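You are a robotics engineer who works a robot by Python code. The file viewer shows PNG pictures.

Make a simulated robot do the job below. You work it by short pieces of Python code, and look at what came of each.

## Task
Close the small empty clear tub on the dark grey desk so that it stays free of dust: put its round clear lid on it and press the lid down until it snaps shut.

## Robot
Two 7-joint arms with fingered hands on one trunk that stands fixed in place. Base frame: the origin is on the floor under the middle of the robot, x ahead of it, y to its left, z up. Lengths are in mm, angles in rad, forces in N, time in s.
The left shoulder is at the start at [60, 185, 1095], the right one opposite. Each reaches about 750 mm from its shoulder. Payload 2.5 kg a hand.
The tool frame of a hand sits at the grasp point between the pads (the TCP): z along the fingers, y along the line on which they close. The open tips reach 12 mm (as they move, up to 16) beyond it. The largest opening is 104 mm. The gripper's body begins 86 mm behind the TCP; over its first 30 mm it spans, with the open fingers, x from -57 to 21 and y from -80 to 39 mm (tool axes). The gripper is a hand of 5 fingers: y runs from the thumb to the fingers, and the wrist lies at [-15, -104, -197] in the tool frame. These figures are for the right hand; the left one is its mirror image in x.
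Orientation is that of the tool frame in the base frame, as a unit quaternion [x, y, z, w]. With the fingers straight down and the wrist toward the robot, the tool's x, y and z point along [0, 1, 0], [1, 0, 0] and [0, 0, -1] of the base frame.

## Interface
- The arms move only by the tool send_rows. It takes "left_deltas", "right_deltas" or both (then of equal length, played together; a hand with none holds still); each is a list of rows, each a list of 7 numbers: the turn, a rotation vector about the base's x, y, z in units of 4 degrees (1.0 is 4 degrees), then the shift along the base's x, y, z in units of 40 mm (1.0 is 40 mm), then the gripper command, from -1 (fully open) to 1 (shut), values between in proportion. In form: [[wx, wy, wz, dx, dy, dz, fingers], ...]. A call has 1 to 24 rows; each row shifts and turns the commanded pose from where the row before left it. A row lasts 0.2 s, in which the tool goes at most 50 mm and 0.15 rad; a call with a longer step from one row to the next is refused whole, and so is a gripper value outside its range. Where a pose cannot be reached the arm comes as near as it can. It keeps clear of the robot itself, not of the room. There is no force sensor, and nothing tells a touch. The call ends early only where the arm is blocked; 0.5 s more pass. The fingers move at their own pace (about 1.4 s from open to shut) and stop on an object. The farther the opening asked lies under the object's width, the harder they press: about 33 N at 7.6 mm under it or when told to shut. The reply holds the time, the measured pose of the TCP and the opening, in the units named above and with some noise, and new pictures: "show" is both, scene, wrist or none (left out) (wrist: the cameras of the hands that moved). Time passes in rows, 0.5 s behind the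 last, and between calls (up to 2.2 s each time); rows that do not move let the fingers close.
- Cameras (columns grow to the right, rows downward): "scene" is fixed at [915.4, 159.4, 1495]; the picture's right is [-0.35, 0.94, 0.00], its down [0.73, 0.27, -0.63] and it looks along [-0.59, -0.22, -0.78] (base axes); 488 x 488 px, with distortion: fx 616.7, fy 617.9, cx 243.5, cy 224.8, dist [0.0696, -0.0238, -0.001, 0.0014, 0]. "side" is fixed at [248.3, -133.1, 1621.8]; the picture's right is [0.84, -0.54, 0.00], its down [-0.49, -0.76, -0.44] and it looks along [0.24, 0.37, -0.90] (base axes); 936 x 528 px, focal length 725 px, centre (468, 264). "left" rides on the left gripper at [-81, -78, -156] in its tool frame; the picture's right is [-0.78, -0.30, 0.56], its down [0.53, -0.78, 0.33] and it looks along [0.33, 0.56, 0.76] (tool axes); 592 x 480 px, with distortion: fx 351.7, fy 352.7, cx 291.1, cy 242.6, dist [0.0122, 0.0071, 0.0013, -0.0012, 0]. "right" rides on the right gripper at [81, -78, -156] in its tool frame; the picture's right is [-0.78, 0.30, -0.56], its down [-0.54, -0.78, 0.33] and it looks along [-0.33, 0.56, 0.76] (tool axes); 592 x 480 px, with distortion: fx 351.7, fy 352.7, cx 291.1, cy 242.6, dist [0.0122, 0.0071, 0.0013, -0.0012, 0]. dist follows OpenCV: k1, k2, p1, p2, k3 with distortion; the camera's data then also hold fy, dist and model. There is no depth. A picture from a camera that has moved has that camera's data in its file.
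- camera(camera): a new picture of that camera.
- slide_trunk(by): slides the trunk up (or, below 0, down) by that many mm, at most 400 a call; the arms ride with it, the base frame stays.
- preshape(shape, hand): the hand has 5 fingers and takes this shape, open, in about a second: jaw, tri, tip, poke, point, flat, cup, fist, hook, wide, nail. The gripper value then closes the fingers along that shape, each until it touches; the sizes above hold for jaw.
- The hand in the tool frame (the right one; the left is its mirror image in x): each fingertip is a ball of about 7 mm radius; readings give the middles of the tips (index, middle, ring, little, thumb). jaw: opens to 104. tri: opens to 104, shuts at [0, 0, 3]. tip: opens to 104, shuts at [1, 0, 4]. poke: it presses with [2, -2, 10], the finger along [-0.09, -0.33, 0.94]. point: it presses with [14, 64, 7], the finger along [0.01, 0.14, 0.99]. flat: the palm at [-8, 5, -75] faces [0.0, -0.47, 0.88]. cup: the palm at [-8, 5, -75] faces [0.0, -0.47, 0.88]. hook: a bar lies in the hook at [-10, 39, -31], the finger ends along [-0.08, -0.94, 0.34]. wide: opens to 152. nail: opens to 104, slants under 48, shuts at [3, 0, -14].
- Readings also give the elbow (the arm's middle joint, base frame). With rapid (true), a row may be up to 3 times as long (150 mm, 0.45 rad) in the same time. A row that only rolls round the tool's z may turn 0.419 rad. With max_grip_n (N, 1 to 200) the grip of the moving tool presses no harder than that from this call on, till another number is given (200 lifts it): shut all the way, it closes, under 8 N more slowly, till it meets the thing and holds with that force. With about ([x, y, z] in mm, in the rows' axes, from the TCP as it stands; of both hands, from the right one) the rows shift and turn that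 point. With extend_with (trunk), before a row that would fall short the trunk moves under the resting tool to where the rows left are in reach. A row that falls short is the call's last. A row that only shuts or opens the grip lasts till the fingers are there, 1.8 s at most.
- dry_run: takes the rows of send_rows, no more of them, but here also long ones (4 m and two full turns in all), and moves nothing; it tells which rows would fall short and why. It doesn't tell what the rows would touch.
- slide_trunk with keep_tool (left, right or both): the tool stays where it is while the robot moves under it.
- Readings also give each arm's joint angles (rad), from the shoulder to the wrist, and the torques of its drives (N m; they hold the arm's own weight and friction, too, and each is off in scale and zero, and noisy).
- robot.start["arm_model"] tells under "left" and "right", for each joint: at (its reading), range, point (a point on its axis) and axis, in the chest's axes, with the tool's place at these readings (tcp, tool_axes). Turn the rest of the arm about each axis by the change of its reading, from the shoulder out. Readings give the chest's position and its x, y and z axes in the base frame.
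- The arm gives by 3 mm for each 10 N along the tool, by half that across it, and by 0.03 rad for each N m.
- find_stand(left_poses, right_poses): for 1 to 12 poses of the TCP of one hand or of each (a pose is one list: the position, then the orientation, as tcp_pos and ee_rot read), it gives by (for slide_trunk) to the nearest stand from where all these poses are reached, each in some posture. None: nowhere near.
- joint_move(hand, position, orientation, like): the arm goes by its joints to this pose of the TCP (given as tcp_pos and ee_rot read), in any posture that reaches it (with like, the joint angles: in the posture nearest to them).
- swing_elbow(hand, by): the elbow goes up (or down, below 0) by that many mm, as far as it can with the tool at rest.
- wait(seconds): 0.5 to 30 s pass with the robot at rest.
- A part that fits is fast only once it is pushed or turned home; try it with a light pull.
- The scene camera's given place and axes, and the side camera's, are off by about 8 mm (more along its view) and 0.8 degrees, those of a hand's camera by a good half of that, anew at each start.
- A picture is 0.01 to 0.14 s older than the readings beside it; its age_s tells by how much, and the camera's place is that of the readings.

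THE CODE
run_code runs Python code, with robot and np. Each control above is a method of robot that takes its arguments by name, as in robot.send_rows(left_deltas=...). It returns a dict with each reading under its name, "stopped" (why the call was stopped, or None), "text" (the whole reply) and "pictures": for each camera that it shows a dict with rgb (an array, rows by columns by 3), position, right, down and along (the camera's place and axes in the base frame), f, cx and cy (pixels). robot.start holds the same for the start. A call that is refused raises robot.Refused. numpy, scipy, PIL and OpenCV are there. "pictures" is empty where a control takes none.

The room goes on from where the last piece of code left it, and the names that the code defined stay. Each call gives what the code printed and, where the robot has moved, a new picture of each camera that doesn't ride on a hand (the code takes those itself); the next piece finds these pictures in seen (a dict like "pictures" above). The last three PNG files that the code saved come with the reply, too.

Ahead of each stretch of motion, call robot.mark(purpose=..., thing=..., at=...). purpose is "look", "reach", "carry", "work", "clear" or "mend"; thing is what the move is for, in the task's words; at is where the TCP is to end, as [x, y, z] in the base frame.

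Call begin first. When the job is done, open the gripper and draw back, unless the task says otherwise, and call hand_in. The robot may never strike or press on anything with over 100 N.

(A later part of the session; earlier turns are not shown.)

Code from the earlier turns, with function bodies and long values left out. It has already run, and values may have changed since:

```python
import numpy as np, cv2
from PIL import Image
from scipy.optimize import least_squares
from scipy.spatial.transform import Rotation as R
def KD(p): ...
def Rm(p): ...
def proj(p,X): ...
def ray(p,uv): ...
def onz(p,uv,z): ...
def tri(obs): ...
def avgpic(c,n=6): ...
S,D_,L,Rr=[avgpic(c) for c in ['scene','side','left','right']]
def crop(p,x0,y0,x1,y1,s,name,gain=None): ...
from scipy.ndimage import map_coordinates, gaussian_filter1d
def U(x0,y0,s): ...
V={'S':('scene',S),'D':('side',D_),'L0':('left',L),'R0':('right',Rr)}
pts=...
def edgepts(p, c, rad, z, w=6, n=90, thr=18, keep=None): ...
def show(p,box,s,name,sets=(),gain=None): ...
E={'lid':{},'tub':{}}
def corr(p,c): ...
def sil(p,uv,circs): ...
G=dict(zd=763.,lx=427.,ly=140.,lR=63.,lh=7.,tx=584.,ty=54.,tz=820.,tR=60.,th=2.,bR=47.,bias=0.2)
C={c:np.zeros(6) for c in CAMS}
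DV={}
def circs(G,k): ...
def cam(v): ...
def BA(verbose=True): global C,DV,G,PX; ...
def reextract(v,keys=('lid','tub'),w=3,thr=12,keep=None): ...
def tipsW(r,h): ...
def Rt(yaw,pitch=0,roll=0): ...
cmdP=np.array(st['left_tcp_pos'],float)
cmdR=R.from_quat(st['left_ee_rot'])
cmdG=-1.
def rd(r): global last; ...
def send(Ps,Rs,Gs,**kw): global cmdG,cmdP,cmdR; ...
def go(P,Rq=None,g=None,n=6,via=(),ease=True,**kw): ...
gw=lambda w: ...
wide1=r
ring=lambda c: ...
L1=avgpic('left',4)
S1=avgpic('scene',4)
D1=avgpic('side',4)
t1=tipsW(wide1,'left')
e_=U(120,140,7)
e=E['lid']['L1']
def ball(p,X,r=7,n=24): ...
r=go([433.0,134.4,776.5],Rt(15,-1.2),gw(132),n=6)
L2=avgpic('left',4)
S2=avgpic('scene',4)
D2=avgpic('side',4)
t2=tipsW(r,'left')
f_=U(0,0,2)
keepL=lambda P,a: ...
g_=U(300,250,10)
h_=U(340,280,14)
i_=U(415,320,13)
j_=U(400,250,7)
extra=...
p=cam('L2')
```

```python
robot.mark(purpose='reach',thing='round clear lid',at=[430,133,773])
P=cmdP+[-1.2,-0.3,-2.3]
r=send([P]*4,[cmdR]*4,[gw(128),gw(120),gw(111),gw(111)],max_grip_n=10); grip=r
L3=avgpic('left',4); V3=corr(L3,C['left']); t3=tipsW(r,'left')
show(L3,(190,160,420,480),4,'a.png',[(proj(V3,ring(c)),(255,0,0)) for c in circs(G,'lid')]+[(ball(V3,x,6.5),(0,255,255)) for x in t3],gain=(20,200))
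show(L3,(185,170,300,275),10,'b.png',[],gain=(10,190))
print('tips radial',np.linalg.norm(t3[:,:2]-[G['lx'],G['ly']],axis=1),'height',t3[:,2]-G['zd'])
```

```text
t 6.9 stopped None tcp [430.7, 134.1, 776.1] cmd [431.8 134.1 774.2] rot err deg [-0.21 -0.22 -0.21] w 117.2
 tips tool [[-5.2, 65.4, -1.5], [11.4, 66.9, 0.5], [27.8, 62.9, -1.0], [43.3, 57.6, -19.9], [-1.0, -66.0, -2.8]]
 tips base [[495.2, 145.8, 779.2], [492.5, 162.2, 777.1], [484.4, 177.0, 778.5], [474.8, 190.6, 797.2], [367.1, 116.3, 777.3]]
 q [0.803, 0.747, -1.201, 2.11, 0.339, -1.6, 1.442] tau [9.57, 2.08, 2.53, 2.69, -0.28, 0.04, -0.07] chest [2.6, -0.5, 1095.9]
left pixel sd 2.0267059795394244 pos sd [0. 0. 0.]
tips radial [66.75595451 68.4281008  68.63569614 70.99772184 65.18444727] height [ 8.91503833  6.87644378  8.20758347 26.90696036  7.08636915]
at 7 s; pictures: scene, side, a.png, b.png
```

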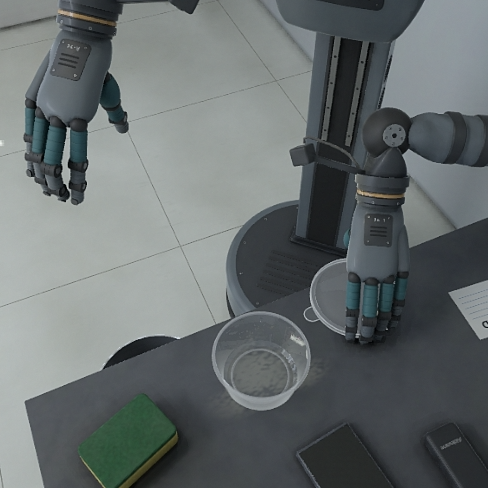

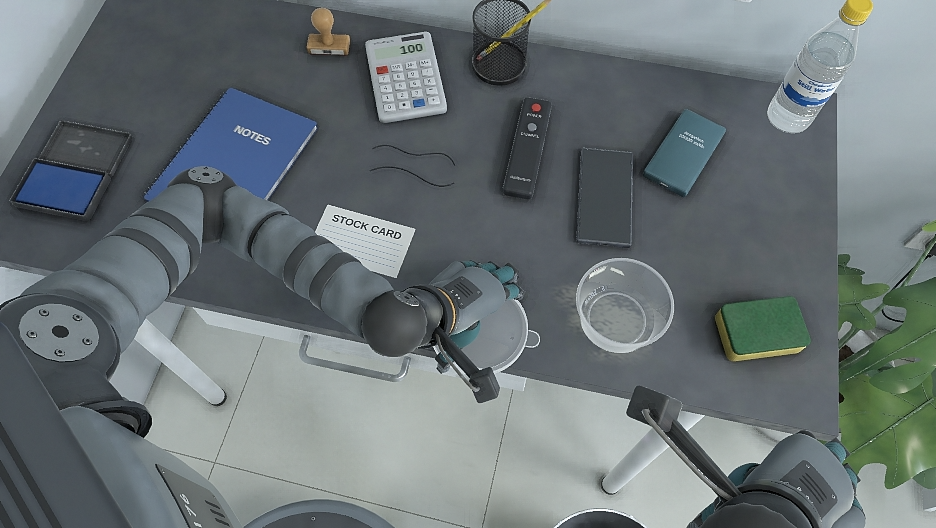

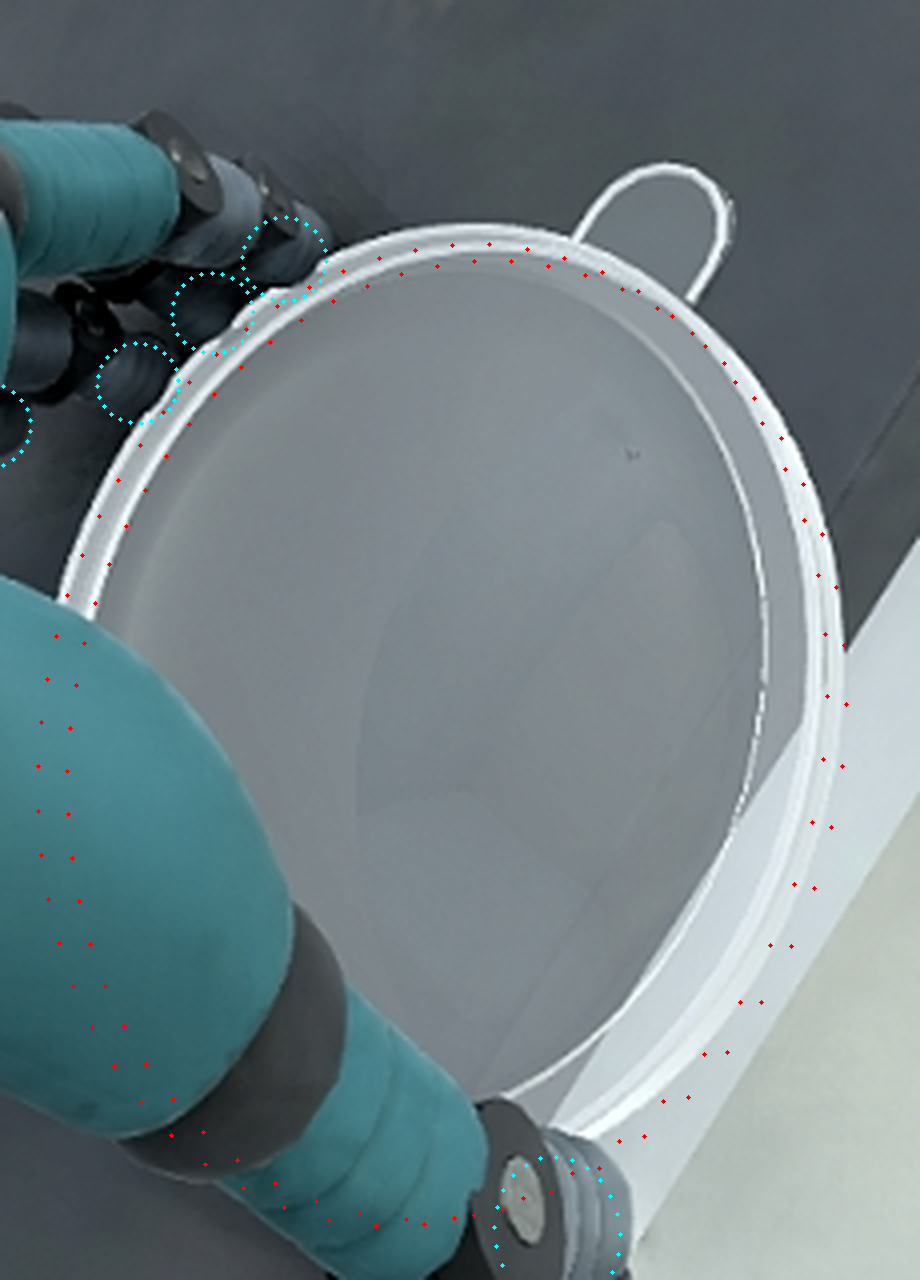

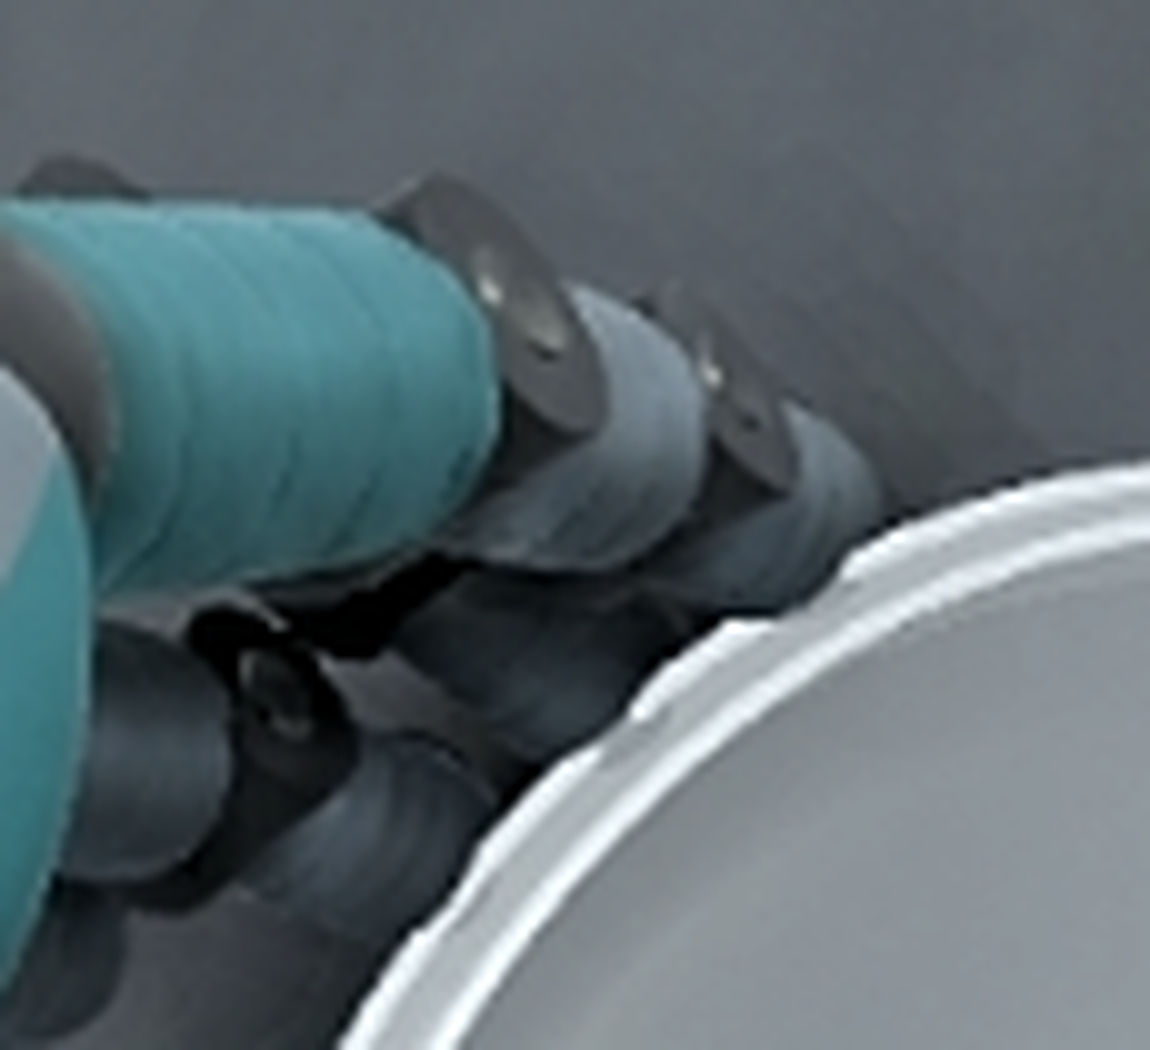

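```python
robot.mark(purpose='carry',thing='round clear lid',at=[586,50,831])
p0=cmdP.copy()
r=send([p0+[0,0,3],p0+[0,0,9],p0+[1,0,18],p0+[3,0,29],p0+[5,0,38]],[cmdR]*5,[cmdG]*5); lift=r
L4=avgpic('left',4)
Image.fromarray(np.hstack([show(L3,(190,160,420,480),3,None,gain=(20,200)),show(L4,(190,160,420,480),3,None,gain=(20,200))])).save('a.png')
```

```text
t 8.3 stopped None tcp [434.1, 133.8, 812.5] cmd [436.8 134.1 812.2] rot err deg [-0.16  0.03 -0.05] w 110.5
 tips tool [[-6.3, 61.5, 0.9], [10.4, 61.6, 1.8], [27.3, 62.5, -0.7], [42.3, 59.1, -19.9], [-0.3, -62.9, 0.3]]
 tips base [[495.1, 143.6, 812.8], [491.0, 159.7, 811.9], [487.4, 176.3, 814.4], [479.9, 189.9, 833.4], [373.4, 117.3, 811.0]]
 q [0.869, 0.749, -1.136, 2.161, 0.436, -1.691, 1.403] tau [11.76, 0.87, 3.05, 3.46, -0.66, 0.13, -0.03] chest [5.4, -1.2, 1094.4]
left pixel sd 4.840847550673951 pos sd [0. 0. 0.]
at 8 s; pictures: scene, side, a.png
```

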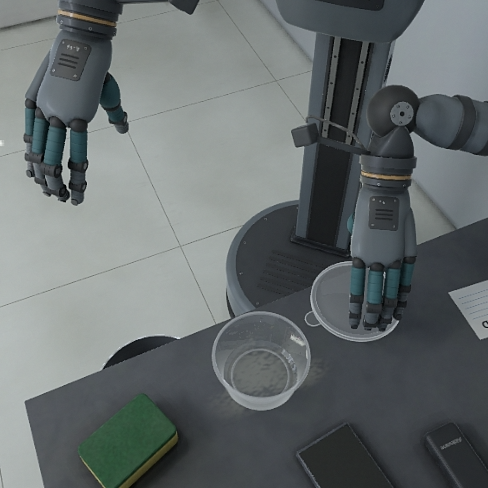

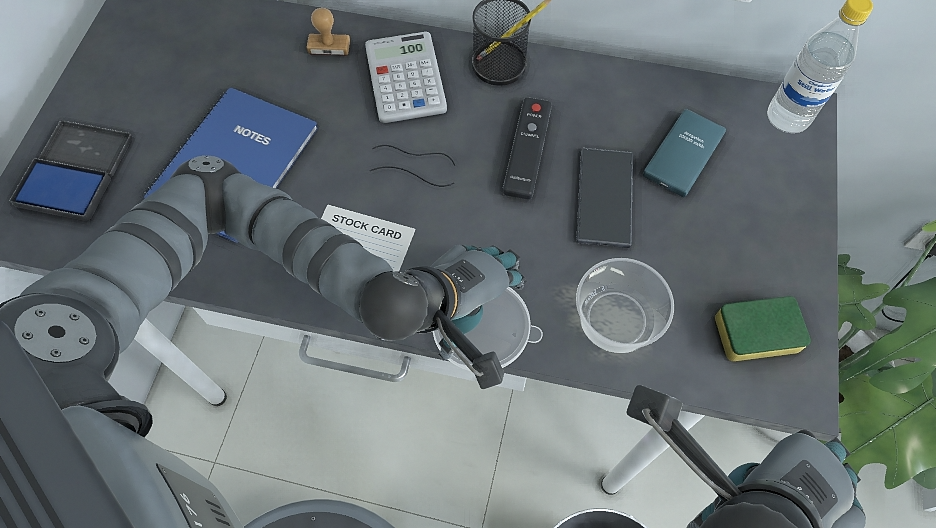

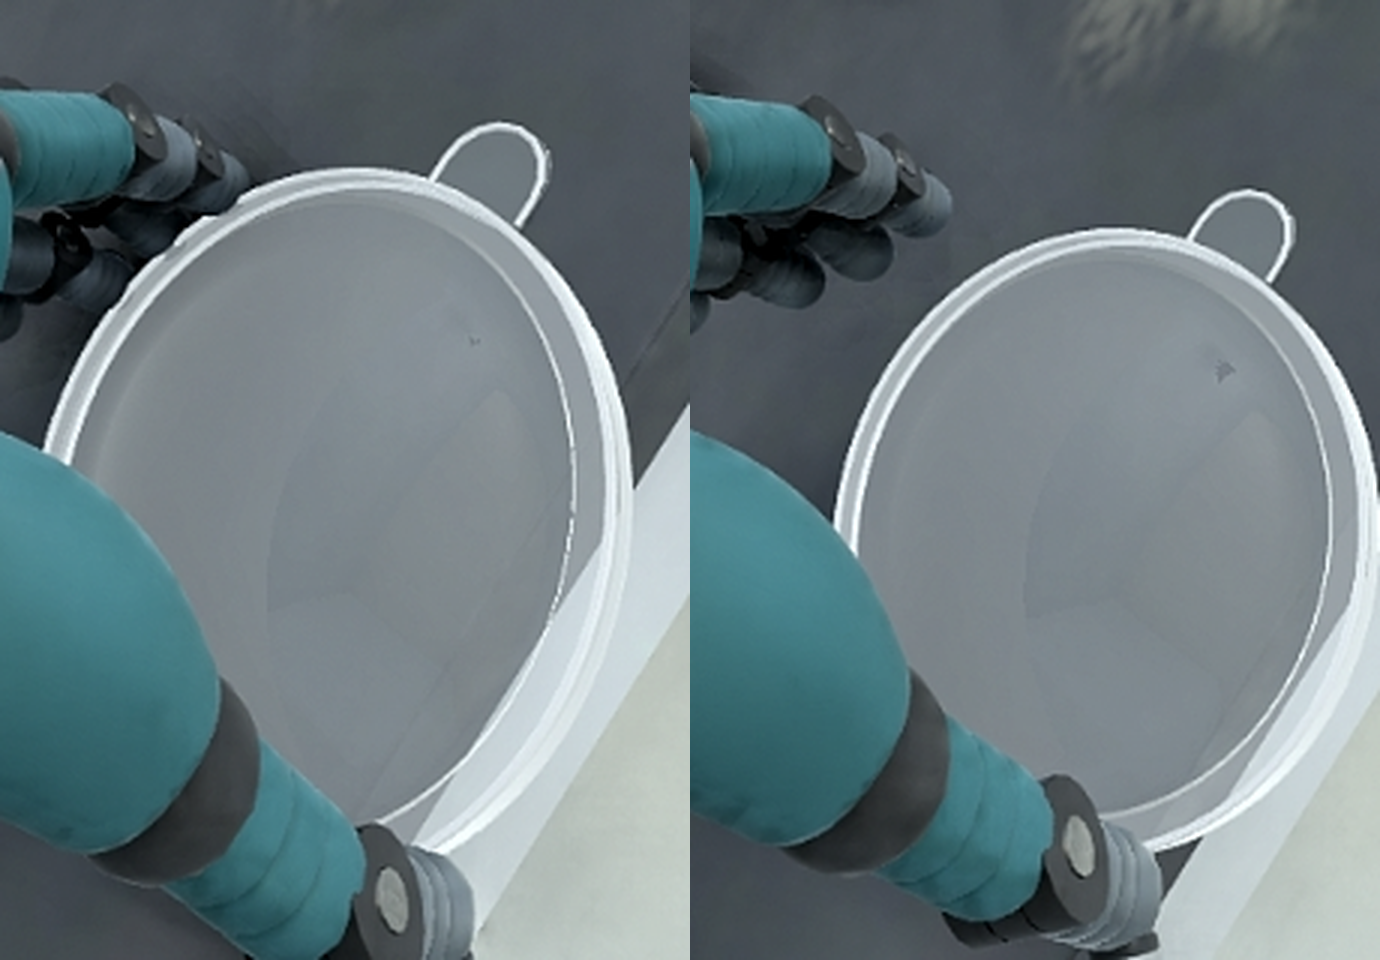

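```python
S4=avgpic('scene',4); D4=avgpic('side',4)
def ridge(p,circ,w=2.5,n=120,keep=None,thr=6):
    g=p['rgb'].astype(float).mean(2); H,W=g.shape; out=[]
    a=np.linspace(0,2*np.pi,n,endpoint=False)
    X=circ if isinstance(circ,np.ndarray) and circ.ndim==2 else np.c_[circ[0]+circ[3]*np.cos(a),circ[1]+circ[3]*np.sin(a),np.full(n,circ[2])]
    P=proj(p,X); T=np.roll(P,-1,0)-np.roll(P,1,0); N=np.c_[T[:,1],-T[:,0]]; N/=np.linalg.norm(N,axis=1)[:,None]
    t=np.arange(-w-2,w+2.01,.1)
    for i in range(len(P)):
        q=P[i]+t[:,None]*N[i]
        if q[:,0].min()<1 or q[:,0].max()>W-2 or q[:,1].min()<1 or q[:,1].max()>H-2: continue
        if keep is not None and not keep(P[i],a[i]): continue
        pr=gaussian_filter1d(map_coordinates(g,[q[:,1],q[:,0]],order=1),5)
        j=20+np.argmax(pr[20:-20])
        if j<=21 or j>=len(t)-22: continue
        if pr[j]-max(pr[j-20],pr[j+20])<thr: continue
        out.append(q[j])
    return np.array(out)
def fitlid(views,x0,free_z=False):
    x=np.array(x0,float)
    for w in (7,3,2):
        ee=[(p,edgepts(p,x[:2],G['lR'],x[2]+G['lh']/2,w=w+1,thr=10,keep=k)) for p,k in views]
        def f(y):
            z=y[2] if free_z else G['zd']
            cs=[(y[0],y[1],z+.5,G['lR']),(y[0],y[1],z+G['lh']-.5,G['lR'])]
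            return np.r_[np.concatenate([sil(p,e,cs)-G['bias'] for p,e in ee if len(e)]),(y[2]-x0[2])*1e-3]
        s=least_squares(f,x,loss='cauchy',f_scale=.4); x=s.x
    return x,np.median(np.abs(s.fun)),ee
cS=lambda p:corr(p,C['scene']); cD=lambda p:corr(p,C['side']); cL=lambda p:corr(p,C['left'])
for nm,vw in [('S',[(cS(S4),None)]),('D',[(cD(D4),None)]),('L',[(cL(L4),None)])]:
    print(nm,fitlid(vw,[436,136,G['zd']])[:2])
print('L free z',fitlid([(cL(L4),None)],[436,136,G['zd']],True)[:2])
print('L3 free z',fitlid([(cL(L3),None)],[432,136,G['zd']],True)[:2])
print('L2 free z',fitlid([(cL(L2),None)],[429,136,G['zd']],True)[:2])
print('L1 free z',fitlid([(cL(L1),None)],[429,136,G['zd']],True)[:2])
# lid profile from the two bright rings
obs=[]
for v,far in [('L2',lambda P,a:P[0]<300 and P[1]<305),('L1',lambda P,a:P[0]<300 and P[1]<400)]:
    p=cam(v)
    obs+=[(p,0,ridge(p,(G['lx'],G['ly'],G['zd']+6.6,60.5),w=1.5,keep=far)),(p,1,ridge(p,(G['lx'],G['ly'],G['zd']+1.2,60.8),w=1.5,keep=far))]
p=cam('L2'); near=lambda P,a:P[0]>375 and P[1]>320 and P[1]<430
obs+=[(p,0,ridge(p,(G['lx'],G['ly'],G['zd']+6.6,60.5),w=1.5,keep=near,thr=2)),(p,1,ridge(p,(G['lx'],G['ly'],G['zd']+1.2,60.8),w=1.5,keep=near,thr=2))]
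print([len(o[2]) for o in obs])
f=lambda y:np.concatenate([sil(p,e,[(G['lx'],G['ly'],G['zd']+y[2*k],y[2*k+1])]) for p,k,e in obs if len(e)])
s=least_squares(f,[6.6,60.5,1.2,60.8],loss='cauchy',f_scale=.3); print('top z,R / bottom z,R',s.x)
show(L2,(195,190,415,470),5,'a.png',[(o[2],[(255,0,0),(0,160,0)][o[1]]) for o in obs if o[0]['rgb'] is L2['rgb']],gain=(90,230))
show(L2,(320,195,410,300),12,'b.png',gain=(70,220))
show(S4,(340,290,420,350),14,'c.png',gain=(20,190))
```

```text
scene pixel sd 0.6139022964731818 pos sd [0. 0. 0.]
side pixel sd 0.6428506748422335 pos sd [0. 0. 0.]
S (array([436.90283233, 138.49679473, 770.25551781]), np.float64(0.15193332886549296))
D (array([436.42772652, 138.60835094, 770.25551781]), np.float64(0.17475408115335433))
L (array([437.39109239, 138.73399003, 770.25551781]), np.float64(0.18104588865615032))
L free z (array([437.42058091, 138.74237482, 770.28140448]), np.float64(0.11726157670315868))
L3 free z (array([432.27452523, 136.05808745, 770.06425806]), np.float64(0.17964602365231397))
L2 free z (array([429.64424825, 135.90711712, 768.95834537]), np.float64(0.14297653154661666))
L1 free z (array([429.63544385, 137.11099192, 770.98458047]), np.float64(0.098540140365418))
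[27, 18, 35, 34, 10, 7]
top z,R / bottom z,R [ 6.37547077 60.62952308  0.06335375 60.90365315]
at 8 s; pictures: a.png, b.png, c.png
```

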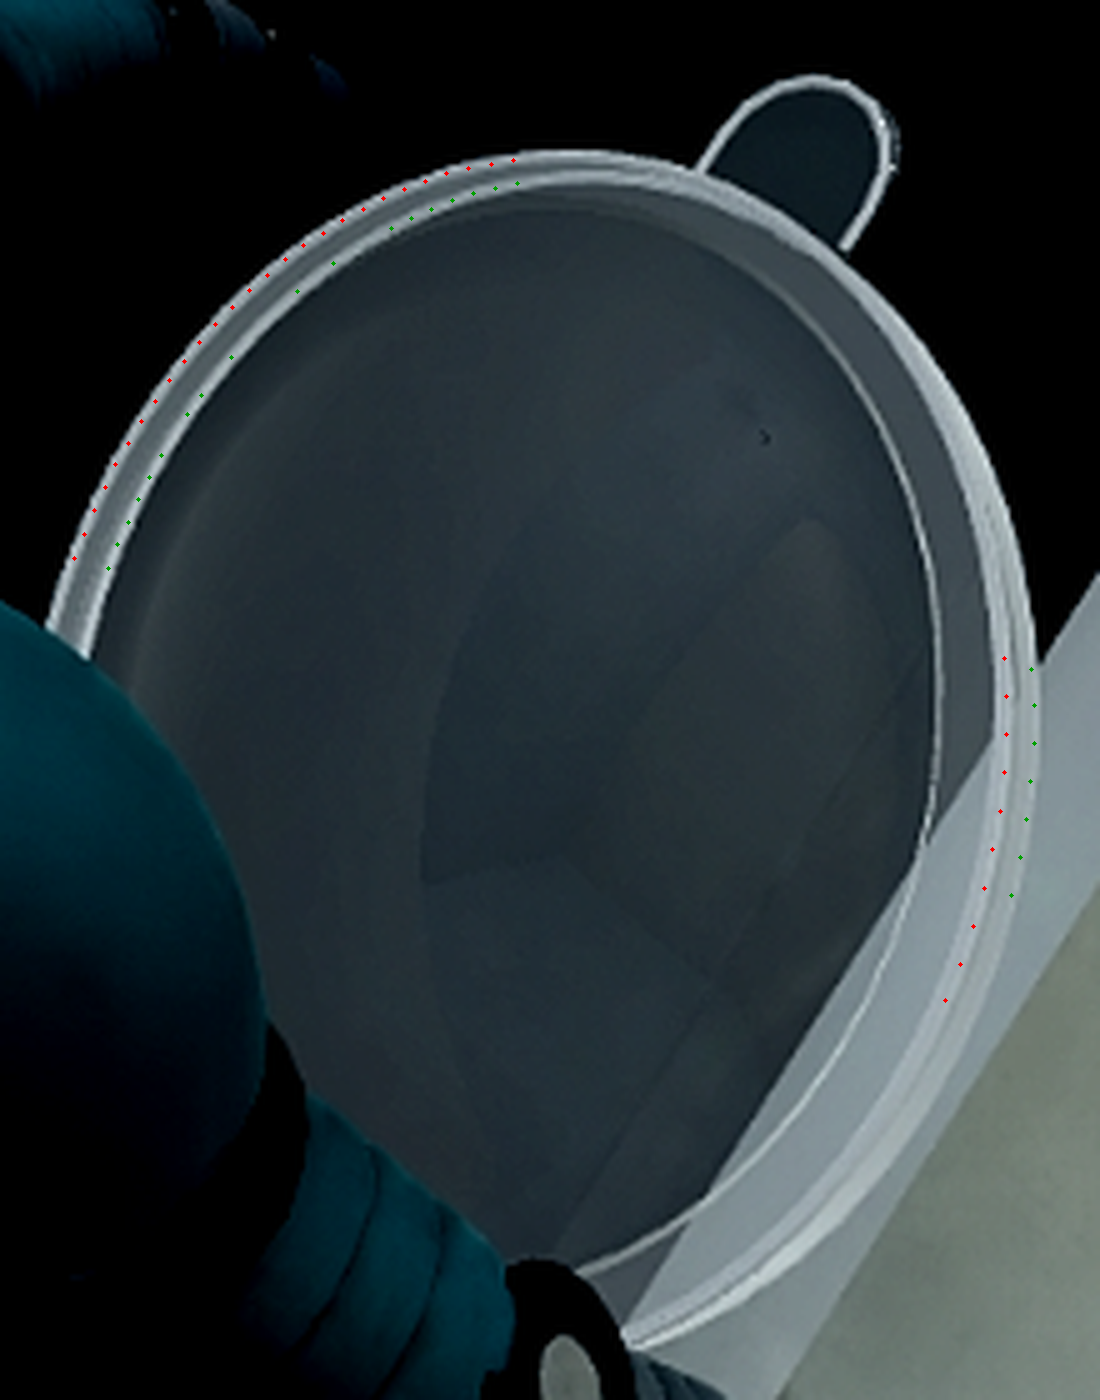

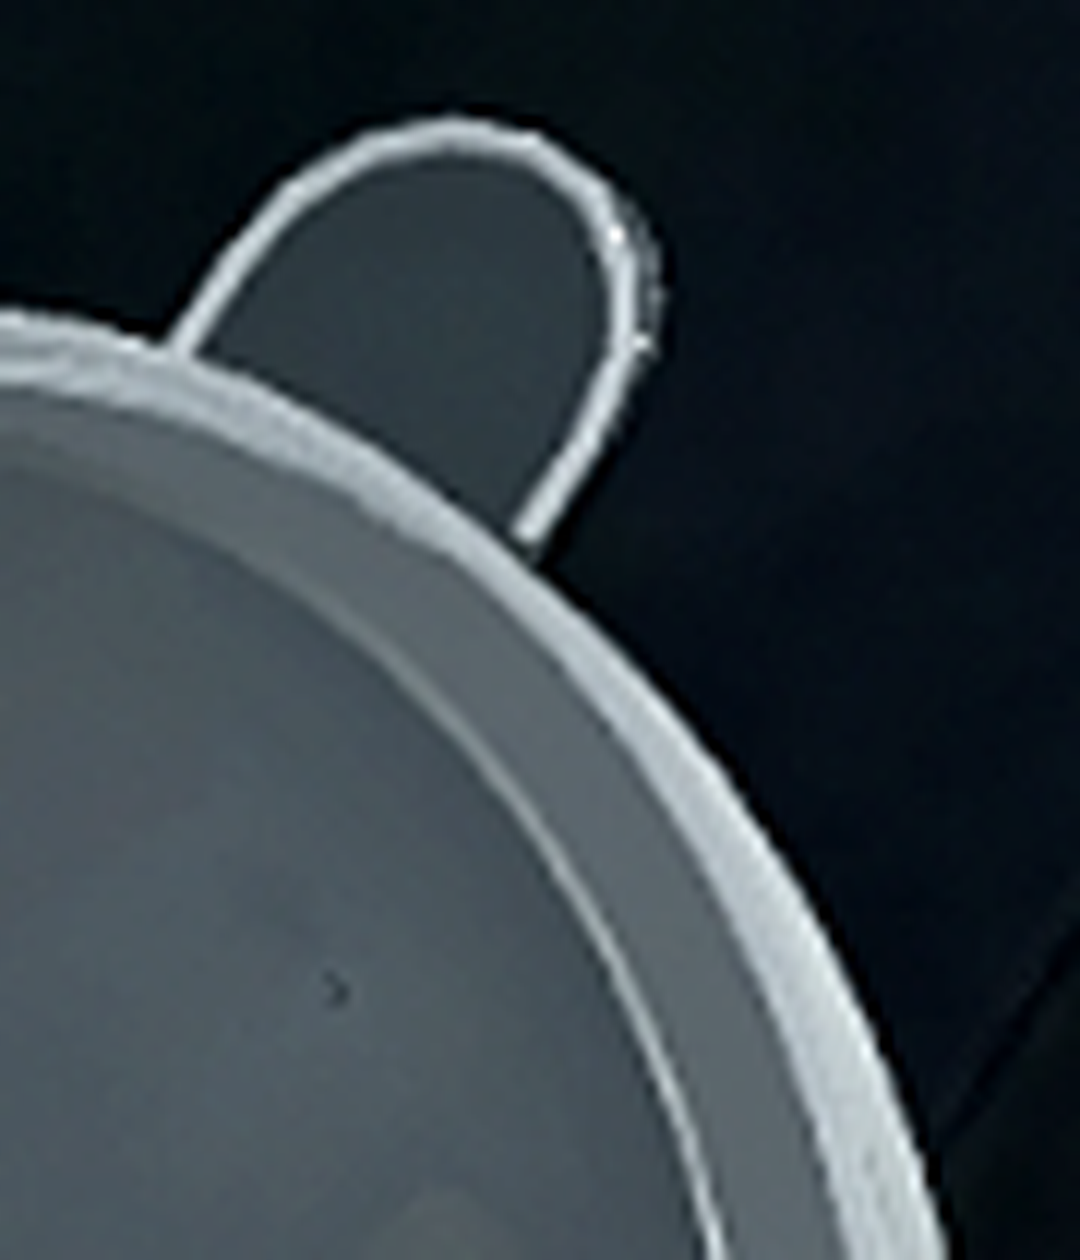

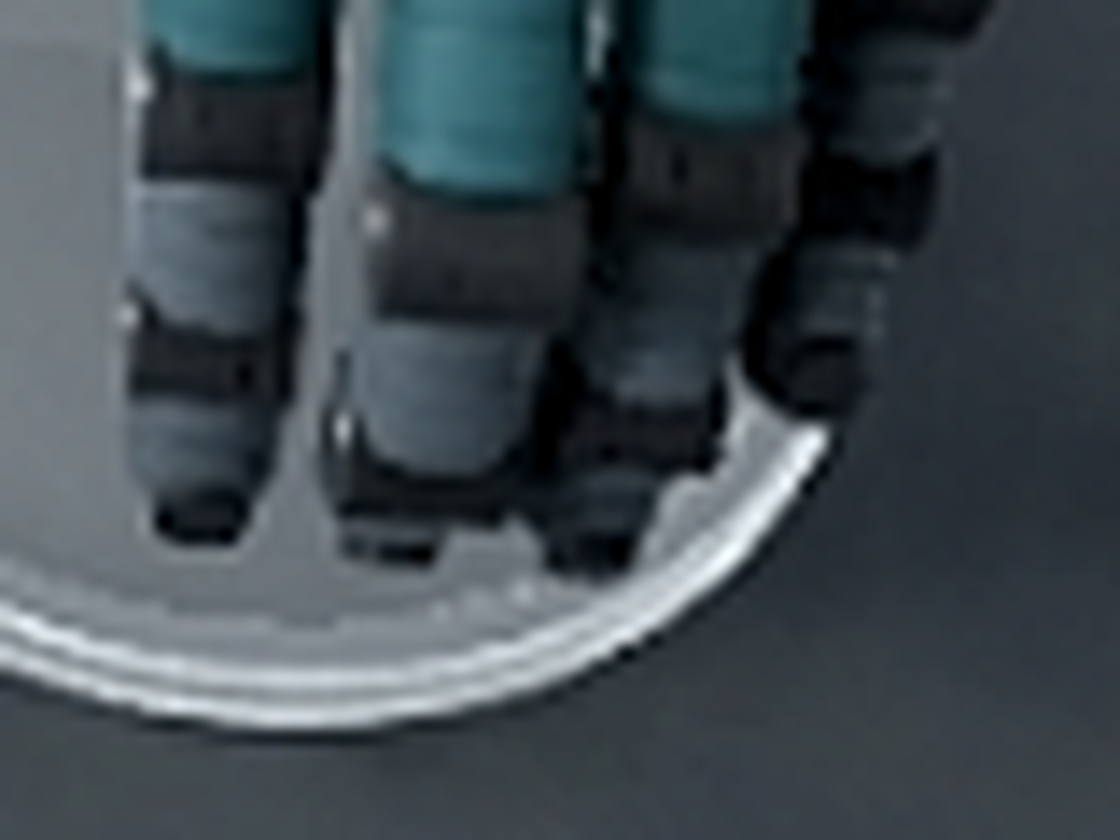

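```python
lidC=np.array([436.9,138.6]); zd=769.7
Rg=Rt(15,-2.0,5.0); e15=np.array([np.cos(np.radians(15)),np.sin(np.radians(15))])
Pg=np.r_[lidC+66.6*e15,zd+6.5]-Rg.apply([2.5,66.8,-1.8])
print('grasp TCP',Pg, 'thumb',Pg+Rg.apply([0,-67.5,-3.0]))
off=np.array([1.8,0.6,0.5])
robot.mark(purpose='mend',thing='round clear lid',at=[float(round(v)) for v in Pg])
r=go(Pg+off+[0,0,0.3],Rg,gw(129),n=6,via=[Pg+off+[0,0,30]]); land=r
L5=avgpic('left',4); t5=tipsW(r,'left'); p=cL(L5)
x,res,ee=fitlid([(p,None)],[*lidC,G['zd']],True); print('lid by hand cam',x,res)
print('tips radial',np.linalg.norm(t5[:,:2]-x[:2],axis=1),'height',t5[:,2]-(x[2]-.6))
show(L5,(190,160,420,480),4,'a.png',[(ball(p,x,6.5),(0,255,255)) for x in t5],gain=(20,200))
show(L5,(185,170,300,275),10,'b.png',[],gain=(10,150))
```

```text
grasp TCP [437.41789561 136.32284258 771.85889888] thumb [372.22454696 118.58364667 772.48994638]
t 9.9 stopped None tcp [437.7, 137.3, 771.2] cmd [439.2 136.9 772.7] rot err deg [ 0.08 -0.19 -0.21] w 129.2
 tips tool [[-6.4, 71.2, -5.1], [10.4, 72.0, -4.0], [26.8, 72.4, -7.5], [43.4, 66.8, -27.5], [-0.2, -72.2, -7.2]]
 tips base [[508.1, 148.8, 778.5], [504.5, 165.3, 778.9], [500.6, 180.8, 783.8], [490.7, 193.5, 804.9], [367.9, 118.0, 775.6]]
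 q [0.843, 0.693, -1.25, 2.053, 0.312, -1.663, 1.408] tau [11.3, 0.77, 2.98, 3.38, -0.76, 0.16, -0.05] chest [4.4, -1.5, 1096.1]
left pixel sd 2.1854004938686615 pos sd [0. 0. 0.]
lid by hand cam [437.16222598 138.72053004 769.83558658] 0.2621758415946303
tips radial [71.61707502 72.41600413 76.18265414 76.56961901 72.30241109] height [ 9.22171353  9.6283878  14.563557   35.70961742  6.33440537]
at 10 s; pictures: scene, side, a.png, b.png
```

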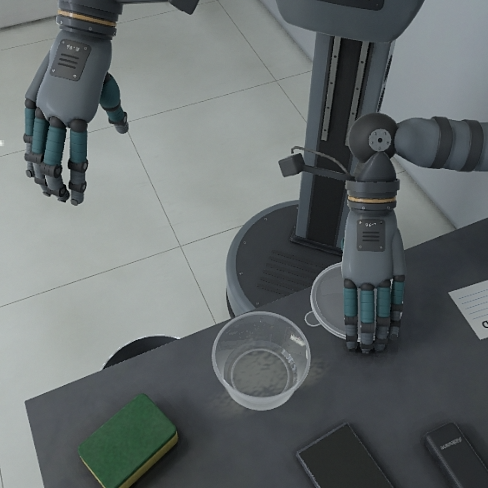

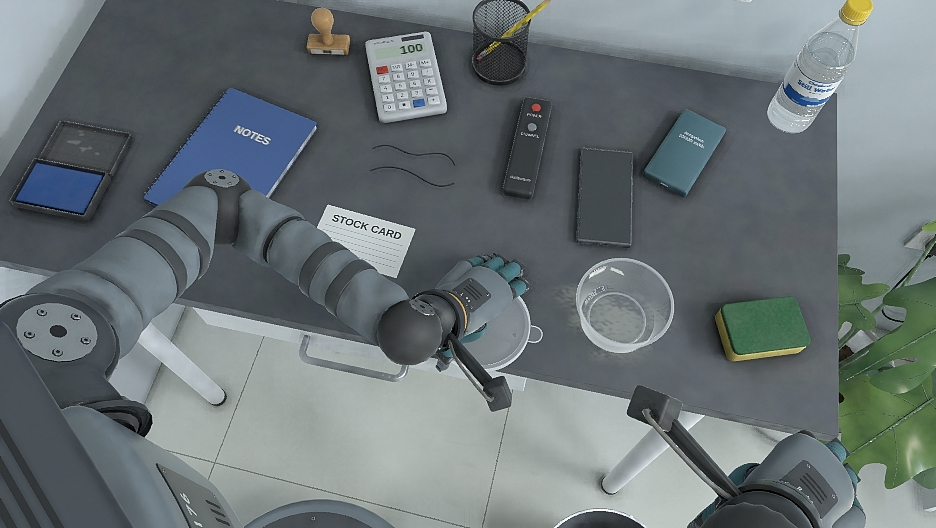

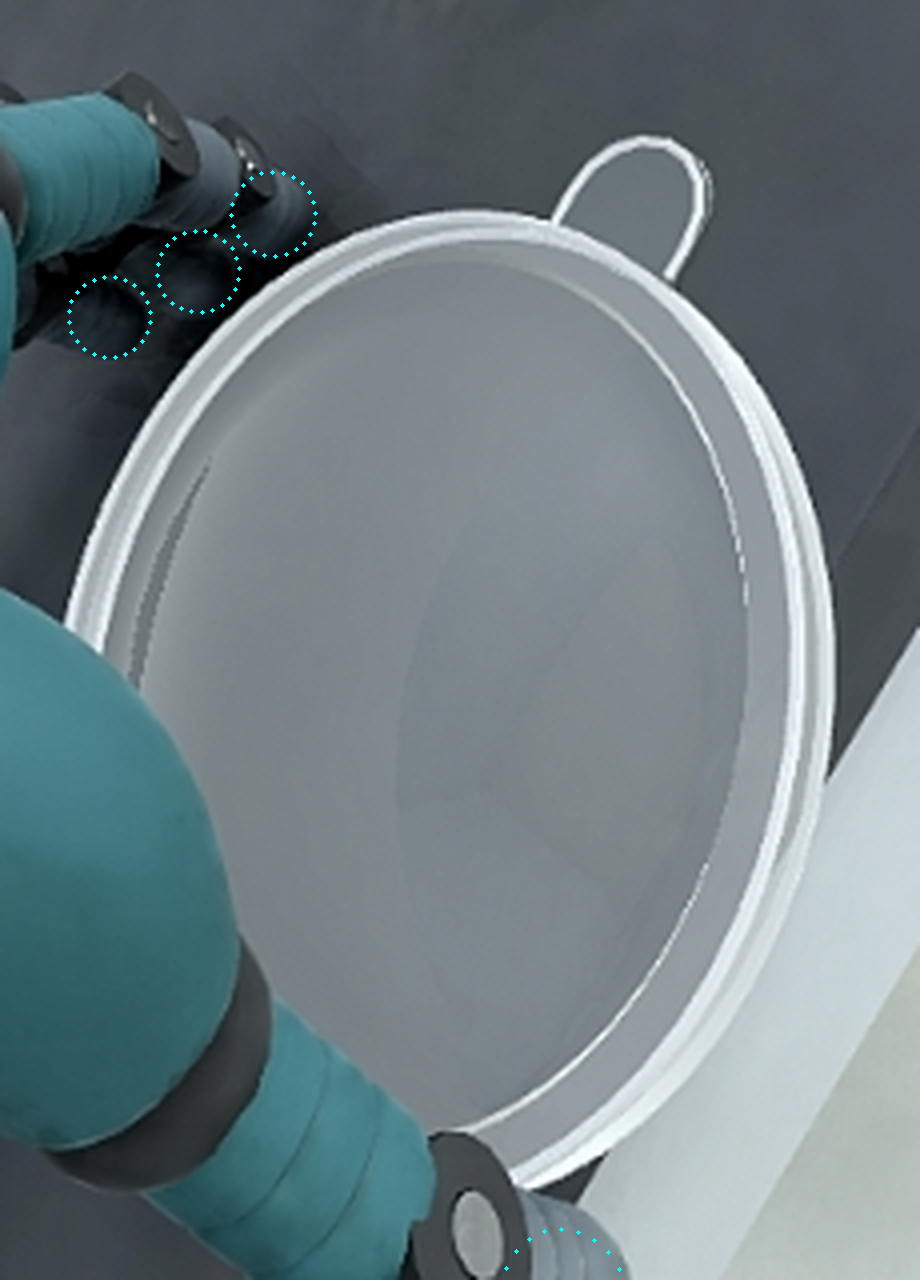

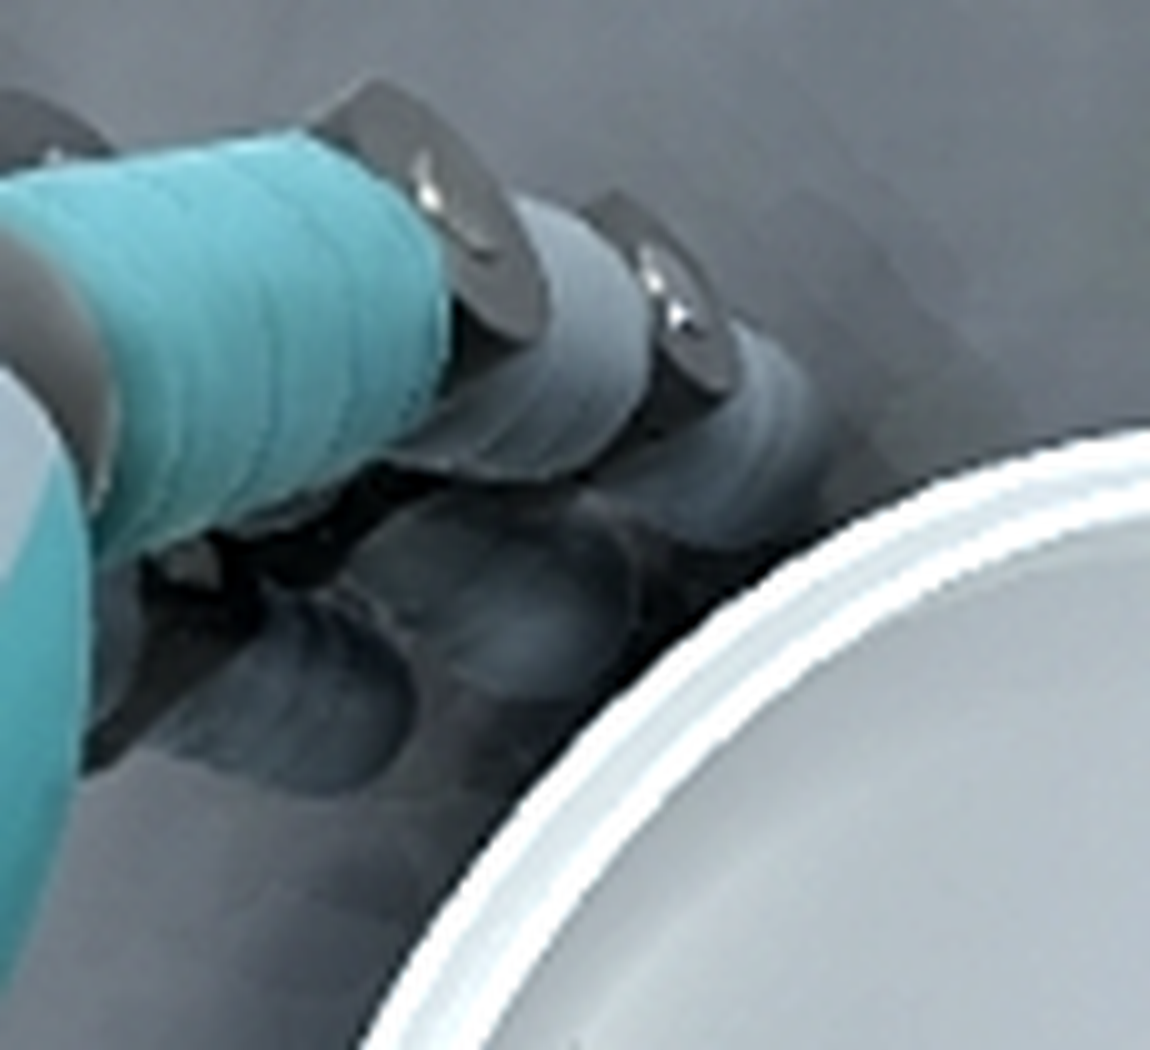

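```python
P=cmdP+np.r_[-1.2*e15,-1.6]
r=send([P]*4,[cmdR]*4,[gw(124),gw(113),gw(113),gw(113)],max_grip_n=4); grip2=r
L6=avgpic('left',4); t6=tipsW(r,'left'); p=cL(L6)
x,res,ee=fitlid([(p,None)],[*lidC,G['zd']],True); print('lid by hand cam',x,res)
print('tips radial',np.linalg.norm(t6[:,:2]-x[:2],axis=1),'height',t6[:,2]-(x[2]-.6))
show(L6,(190,160,420,480),4,'a.png',[(ball(p,x,6.5),(0,255,255)) for x in t6],gain=(20,200))
show(L6,(185,170,300,275),10,'b.png',[],gain=(10,190))
```

```text
t 11.3 stopped None tcp [437.8, 137.5, 773.4] cmd [438.1 136.6 771.1] rot err deg [ 0.06 -0.6  -0.3 ] w 120.4
 tips tool [[-6.2, 68.5, -2.9], [10.8, 69.0, -0.4], [27.6, 63.4, -2.2], [42.5, 60.1, -21.1], [0.0, -66.1, -2.4]]
 tips base [[505.5, 148.6, 778.9], [501.7, 165.4, 777.8], [491.9, 179.9, 780.8], [484.5, 191.7, 800.8], [373.9, 120.5, 772.8]]
 q [0.841, 0.693, -1.251, 2.056, 0.304, -1.663, 1.412] tau [9.79, 1.67, 2.24, 3.22, -0.1, -0.18, -0.06] chest [4.0, -1.7, 1096.1]
left pixel sd 4.37605908906881 pos sd [0. 0. 0.]
lid by hand cam [439.73460443 139.43150769 768.78942918] 0.3906101991300326
tips radial [66.42115703 67.16174836 66.06998916 68.79649813 68.52021967] height [10.67089309  9.65577744 12.62716751 32.560644    4.60515325]
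at 11 s; pictures: scene, side, a.png, b.png
```

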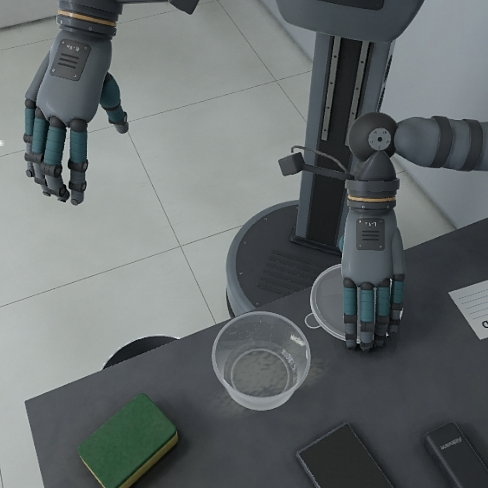

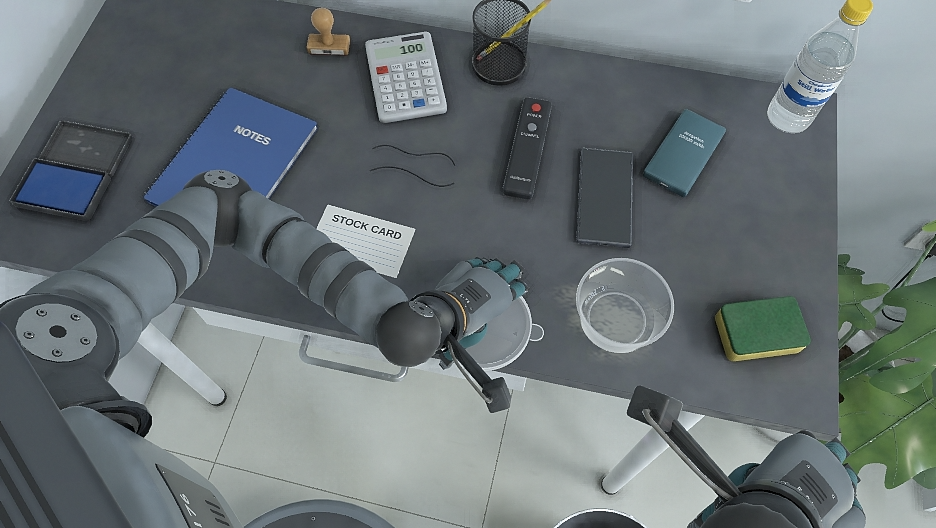

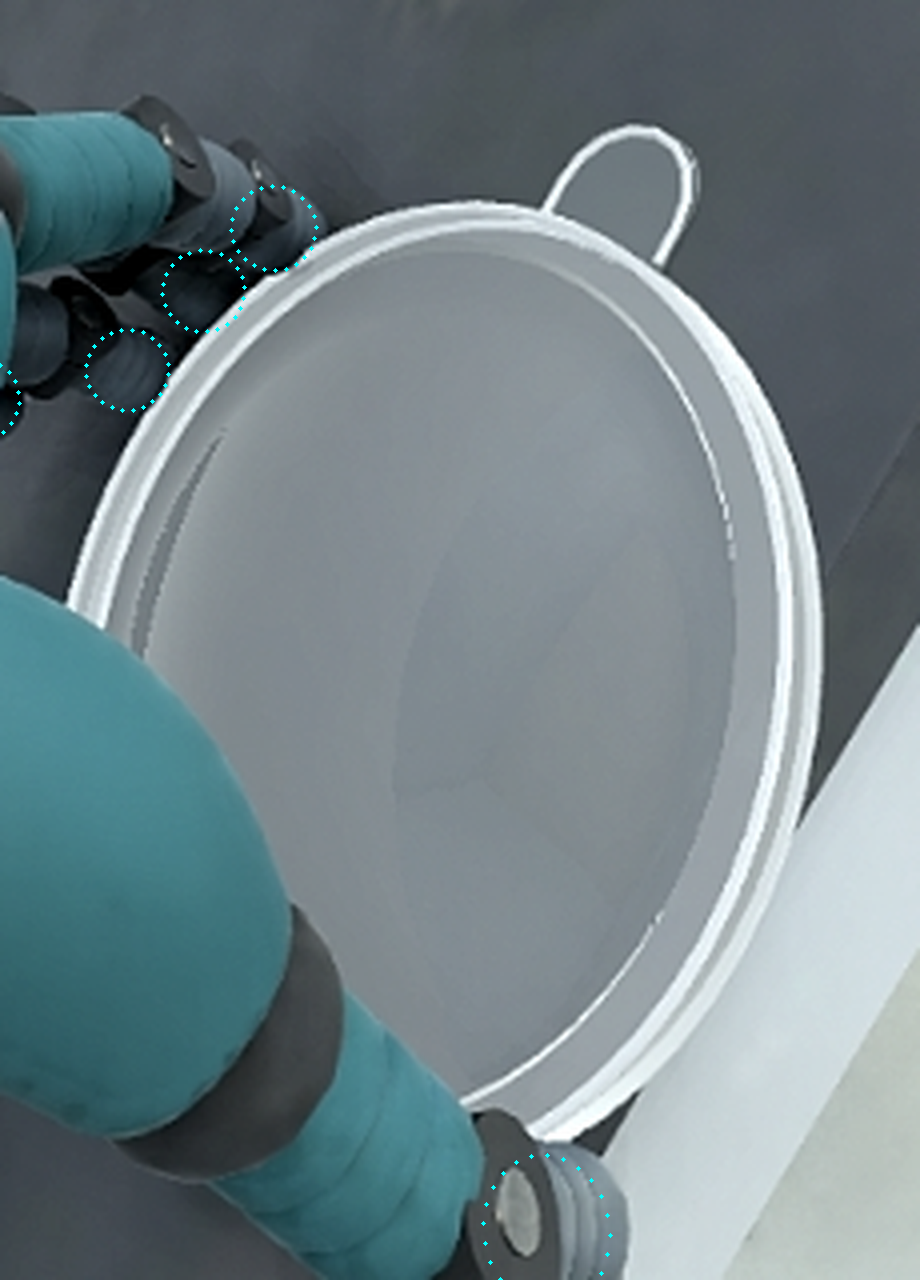

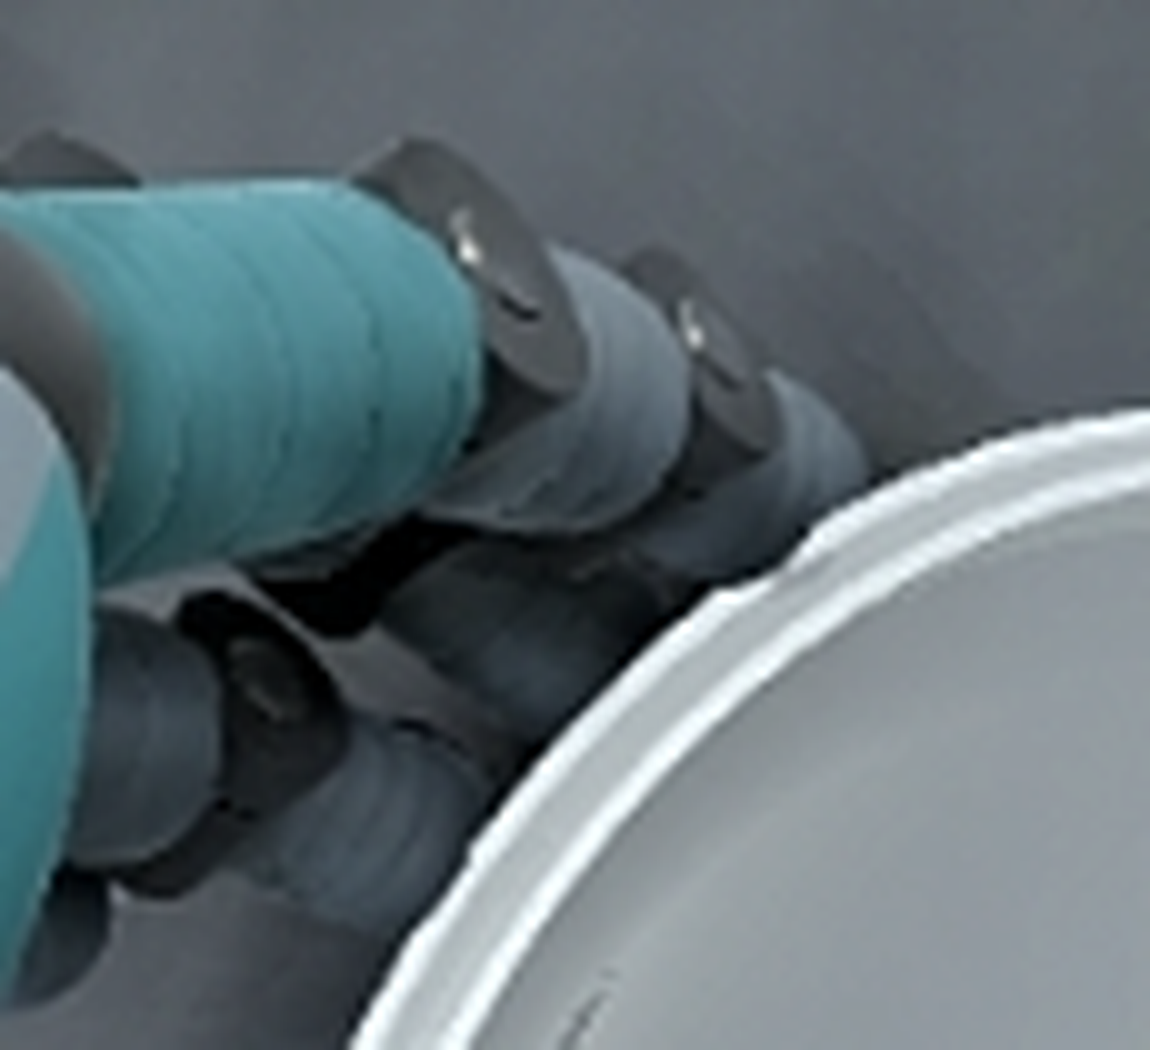

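```python
L6=avgpic('left',12); S6=avgpic('scene',6); D6=avgpic('side',6)
def gam(p,box,s,lo,hi,g=.6):
    x0,y0,x1,y1=box; a=p['rgb'][y0:y1,x0:x1].astype(float)
    a=np.clip((a-lo)/(hi-lo),0,1)**g*255
    return np.array(Image.fromarray(a.astype(np.uint8)).resize(((x1-x0)*s,(y1-y0)*s),Image.BICUBIC))
Image.fromarray(np.hstack([gam(L3,(205,195,285,275),10,5,120),gam(L6,(205,195,285,275),10,5,120)])).save('a.png')
Image.fromarray(np.hstack([gam(L4,(205,195,285,275),10,5,120),gam(L5,(205,195,285,275),10,5,120)])).save('b.png')
Image.fromarray(np.hstack([gam(S6,(335,315,405,360),14,10,140,.7),gam(D6,(428,335,473,380),14,10,250,.8)])).save('c.png')
def fitlid5(views,x0):
    # x,y,z(bottom),tilt about x,y (deg)
    x=np.array(x0,float)
    def tf(p,y):
        Q=R.from_rotvec([y[3],y[4],0],degrees=True); q=dict(p)
        q['position']=Q.inv().apply(p['position']-y[:3])
        for k in('right','down','along'): q[k]=Q.inv().apply(p[k])
        return q
    cs=[(0,0,.5,G['lR']),(0,0,G['lh']-.5,G['lR'])]
    for w in (5,3,2):
        ee=[(p,edgepts(tf(p,x),(0,0),G['lR'],G['lh']/2,w=w+(2 if p['f']<400 else 0),thr=8,keep=k,n=140)) for p,k in views]
        f=lambda y:np.concatenate([sil(tf(p,y),e,cs)-G['bias'] for p,e in ee if len(e)])
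        s=least_squares(f,x,loss='cauchy',f_scale=.3); x=s.x
    return np.round(x,2),np.round(np.sqrt(np.diag(np.linalg.pinv(s.jac.T@s.jac)))*.3,2),np.median(np.abs(s.fun)),ee
print('now',fitlid5([(cS(S6),None),(cD(D6),None)],[440,139.5,770.3,0,0])[:3])
print('before',fitlid5([(cS(S4),None),(cD(D4),None)],[437,138.5,770.3,0,0])[:3])
print('start',fitlid5([(cS(S),None),(cD(D_),None)],[429,136.5,770.3,0,0])[:3])
for nm,q,x0 in [('L6',L6,[440,139.5]),('L5',L5,[437,138.7]),('L4',L4,[437,138.7]),('L3',L3,[432,136])]:
    print(nm,fitlid5([(cL(q),None)],[*x0,770,0,0])[:3])
```

```text
left pixel sd 4.30305077423128 pos sd [5.68434189e-14 3.55271368e-15 0.00000000e+00]
scene pixel sd 0.6756231936348178 pos sd [0. 0. 0.]
side pixel sd 0.7046589839330419 pos sd [2.84217094e-14 0.00000000e+00 0.00000000e+00]
now (array([4.3882e+02, 1.3901e+02, 7.7018e+02, 1.3000e-01, 3.9000e-01]), array([0.08, 0.07, 0.23, 0.36, 0.25]), np.float64(0.16315094264179095))
before (array([ 4.3650e+02,  1.3851e+02,  7.6974e+02, -5.5000e-01,  2.2000e-01]), array([0.07, 0.07, 0.15, 0.28, 0.19]), np.float64(0.13776820198784817))
start (array([ 4.2914e+02,  1.3632e+02,  7.7009e+02, -2.0000e-02,  3.0000e-01]), array([0.05, 0.05, 0.09, 0.16, 0.11]), np.float64(0.101299195588827))
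L6 (array([4.3935e+02, 1.3912e+02, 7.6980e+02, 2.1000e-01, 6.0000e-02]), array([0.11, 0.11, 0.25, 0.1 , 0.16]), np.float64(0.10509786176309704))
L5 (array([ 4.3715e+02,  1.3866e+02,  7.7009e+02,  1.8000e-01, -2.0000e-01]), array([0.08, 0.08, 0.2 , 0.09, 0.14]), np.float64(0.08108759417090033))
L4 (array([ 4.3742e+02,  1.3880e+02,  7.7049e+02,  3.3000e-01, -1.1000e-01]), array([0.09, 0.08, 0.3 , 0.17, 0.21]), np.float64(0.12127009485539247))
L3 (array([ 4.3224e+02,  1.3604e+02,  7.7053e+02,  2.9000e-01, -2.0000e-01]), array([0.06, 0.06, 0.15, 0.13, 0.12]), np.float64(0.11664026655781023))
at 11 s; pictures: a.png, b.png, c.png
```

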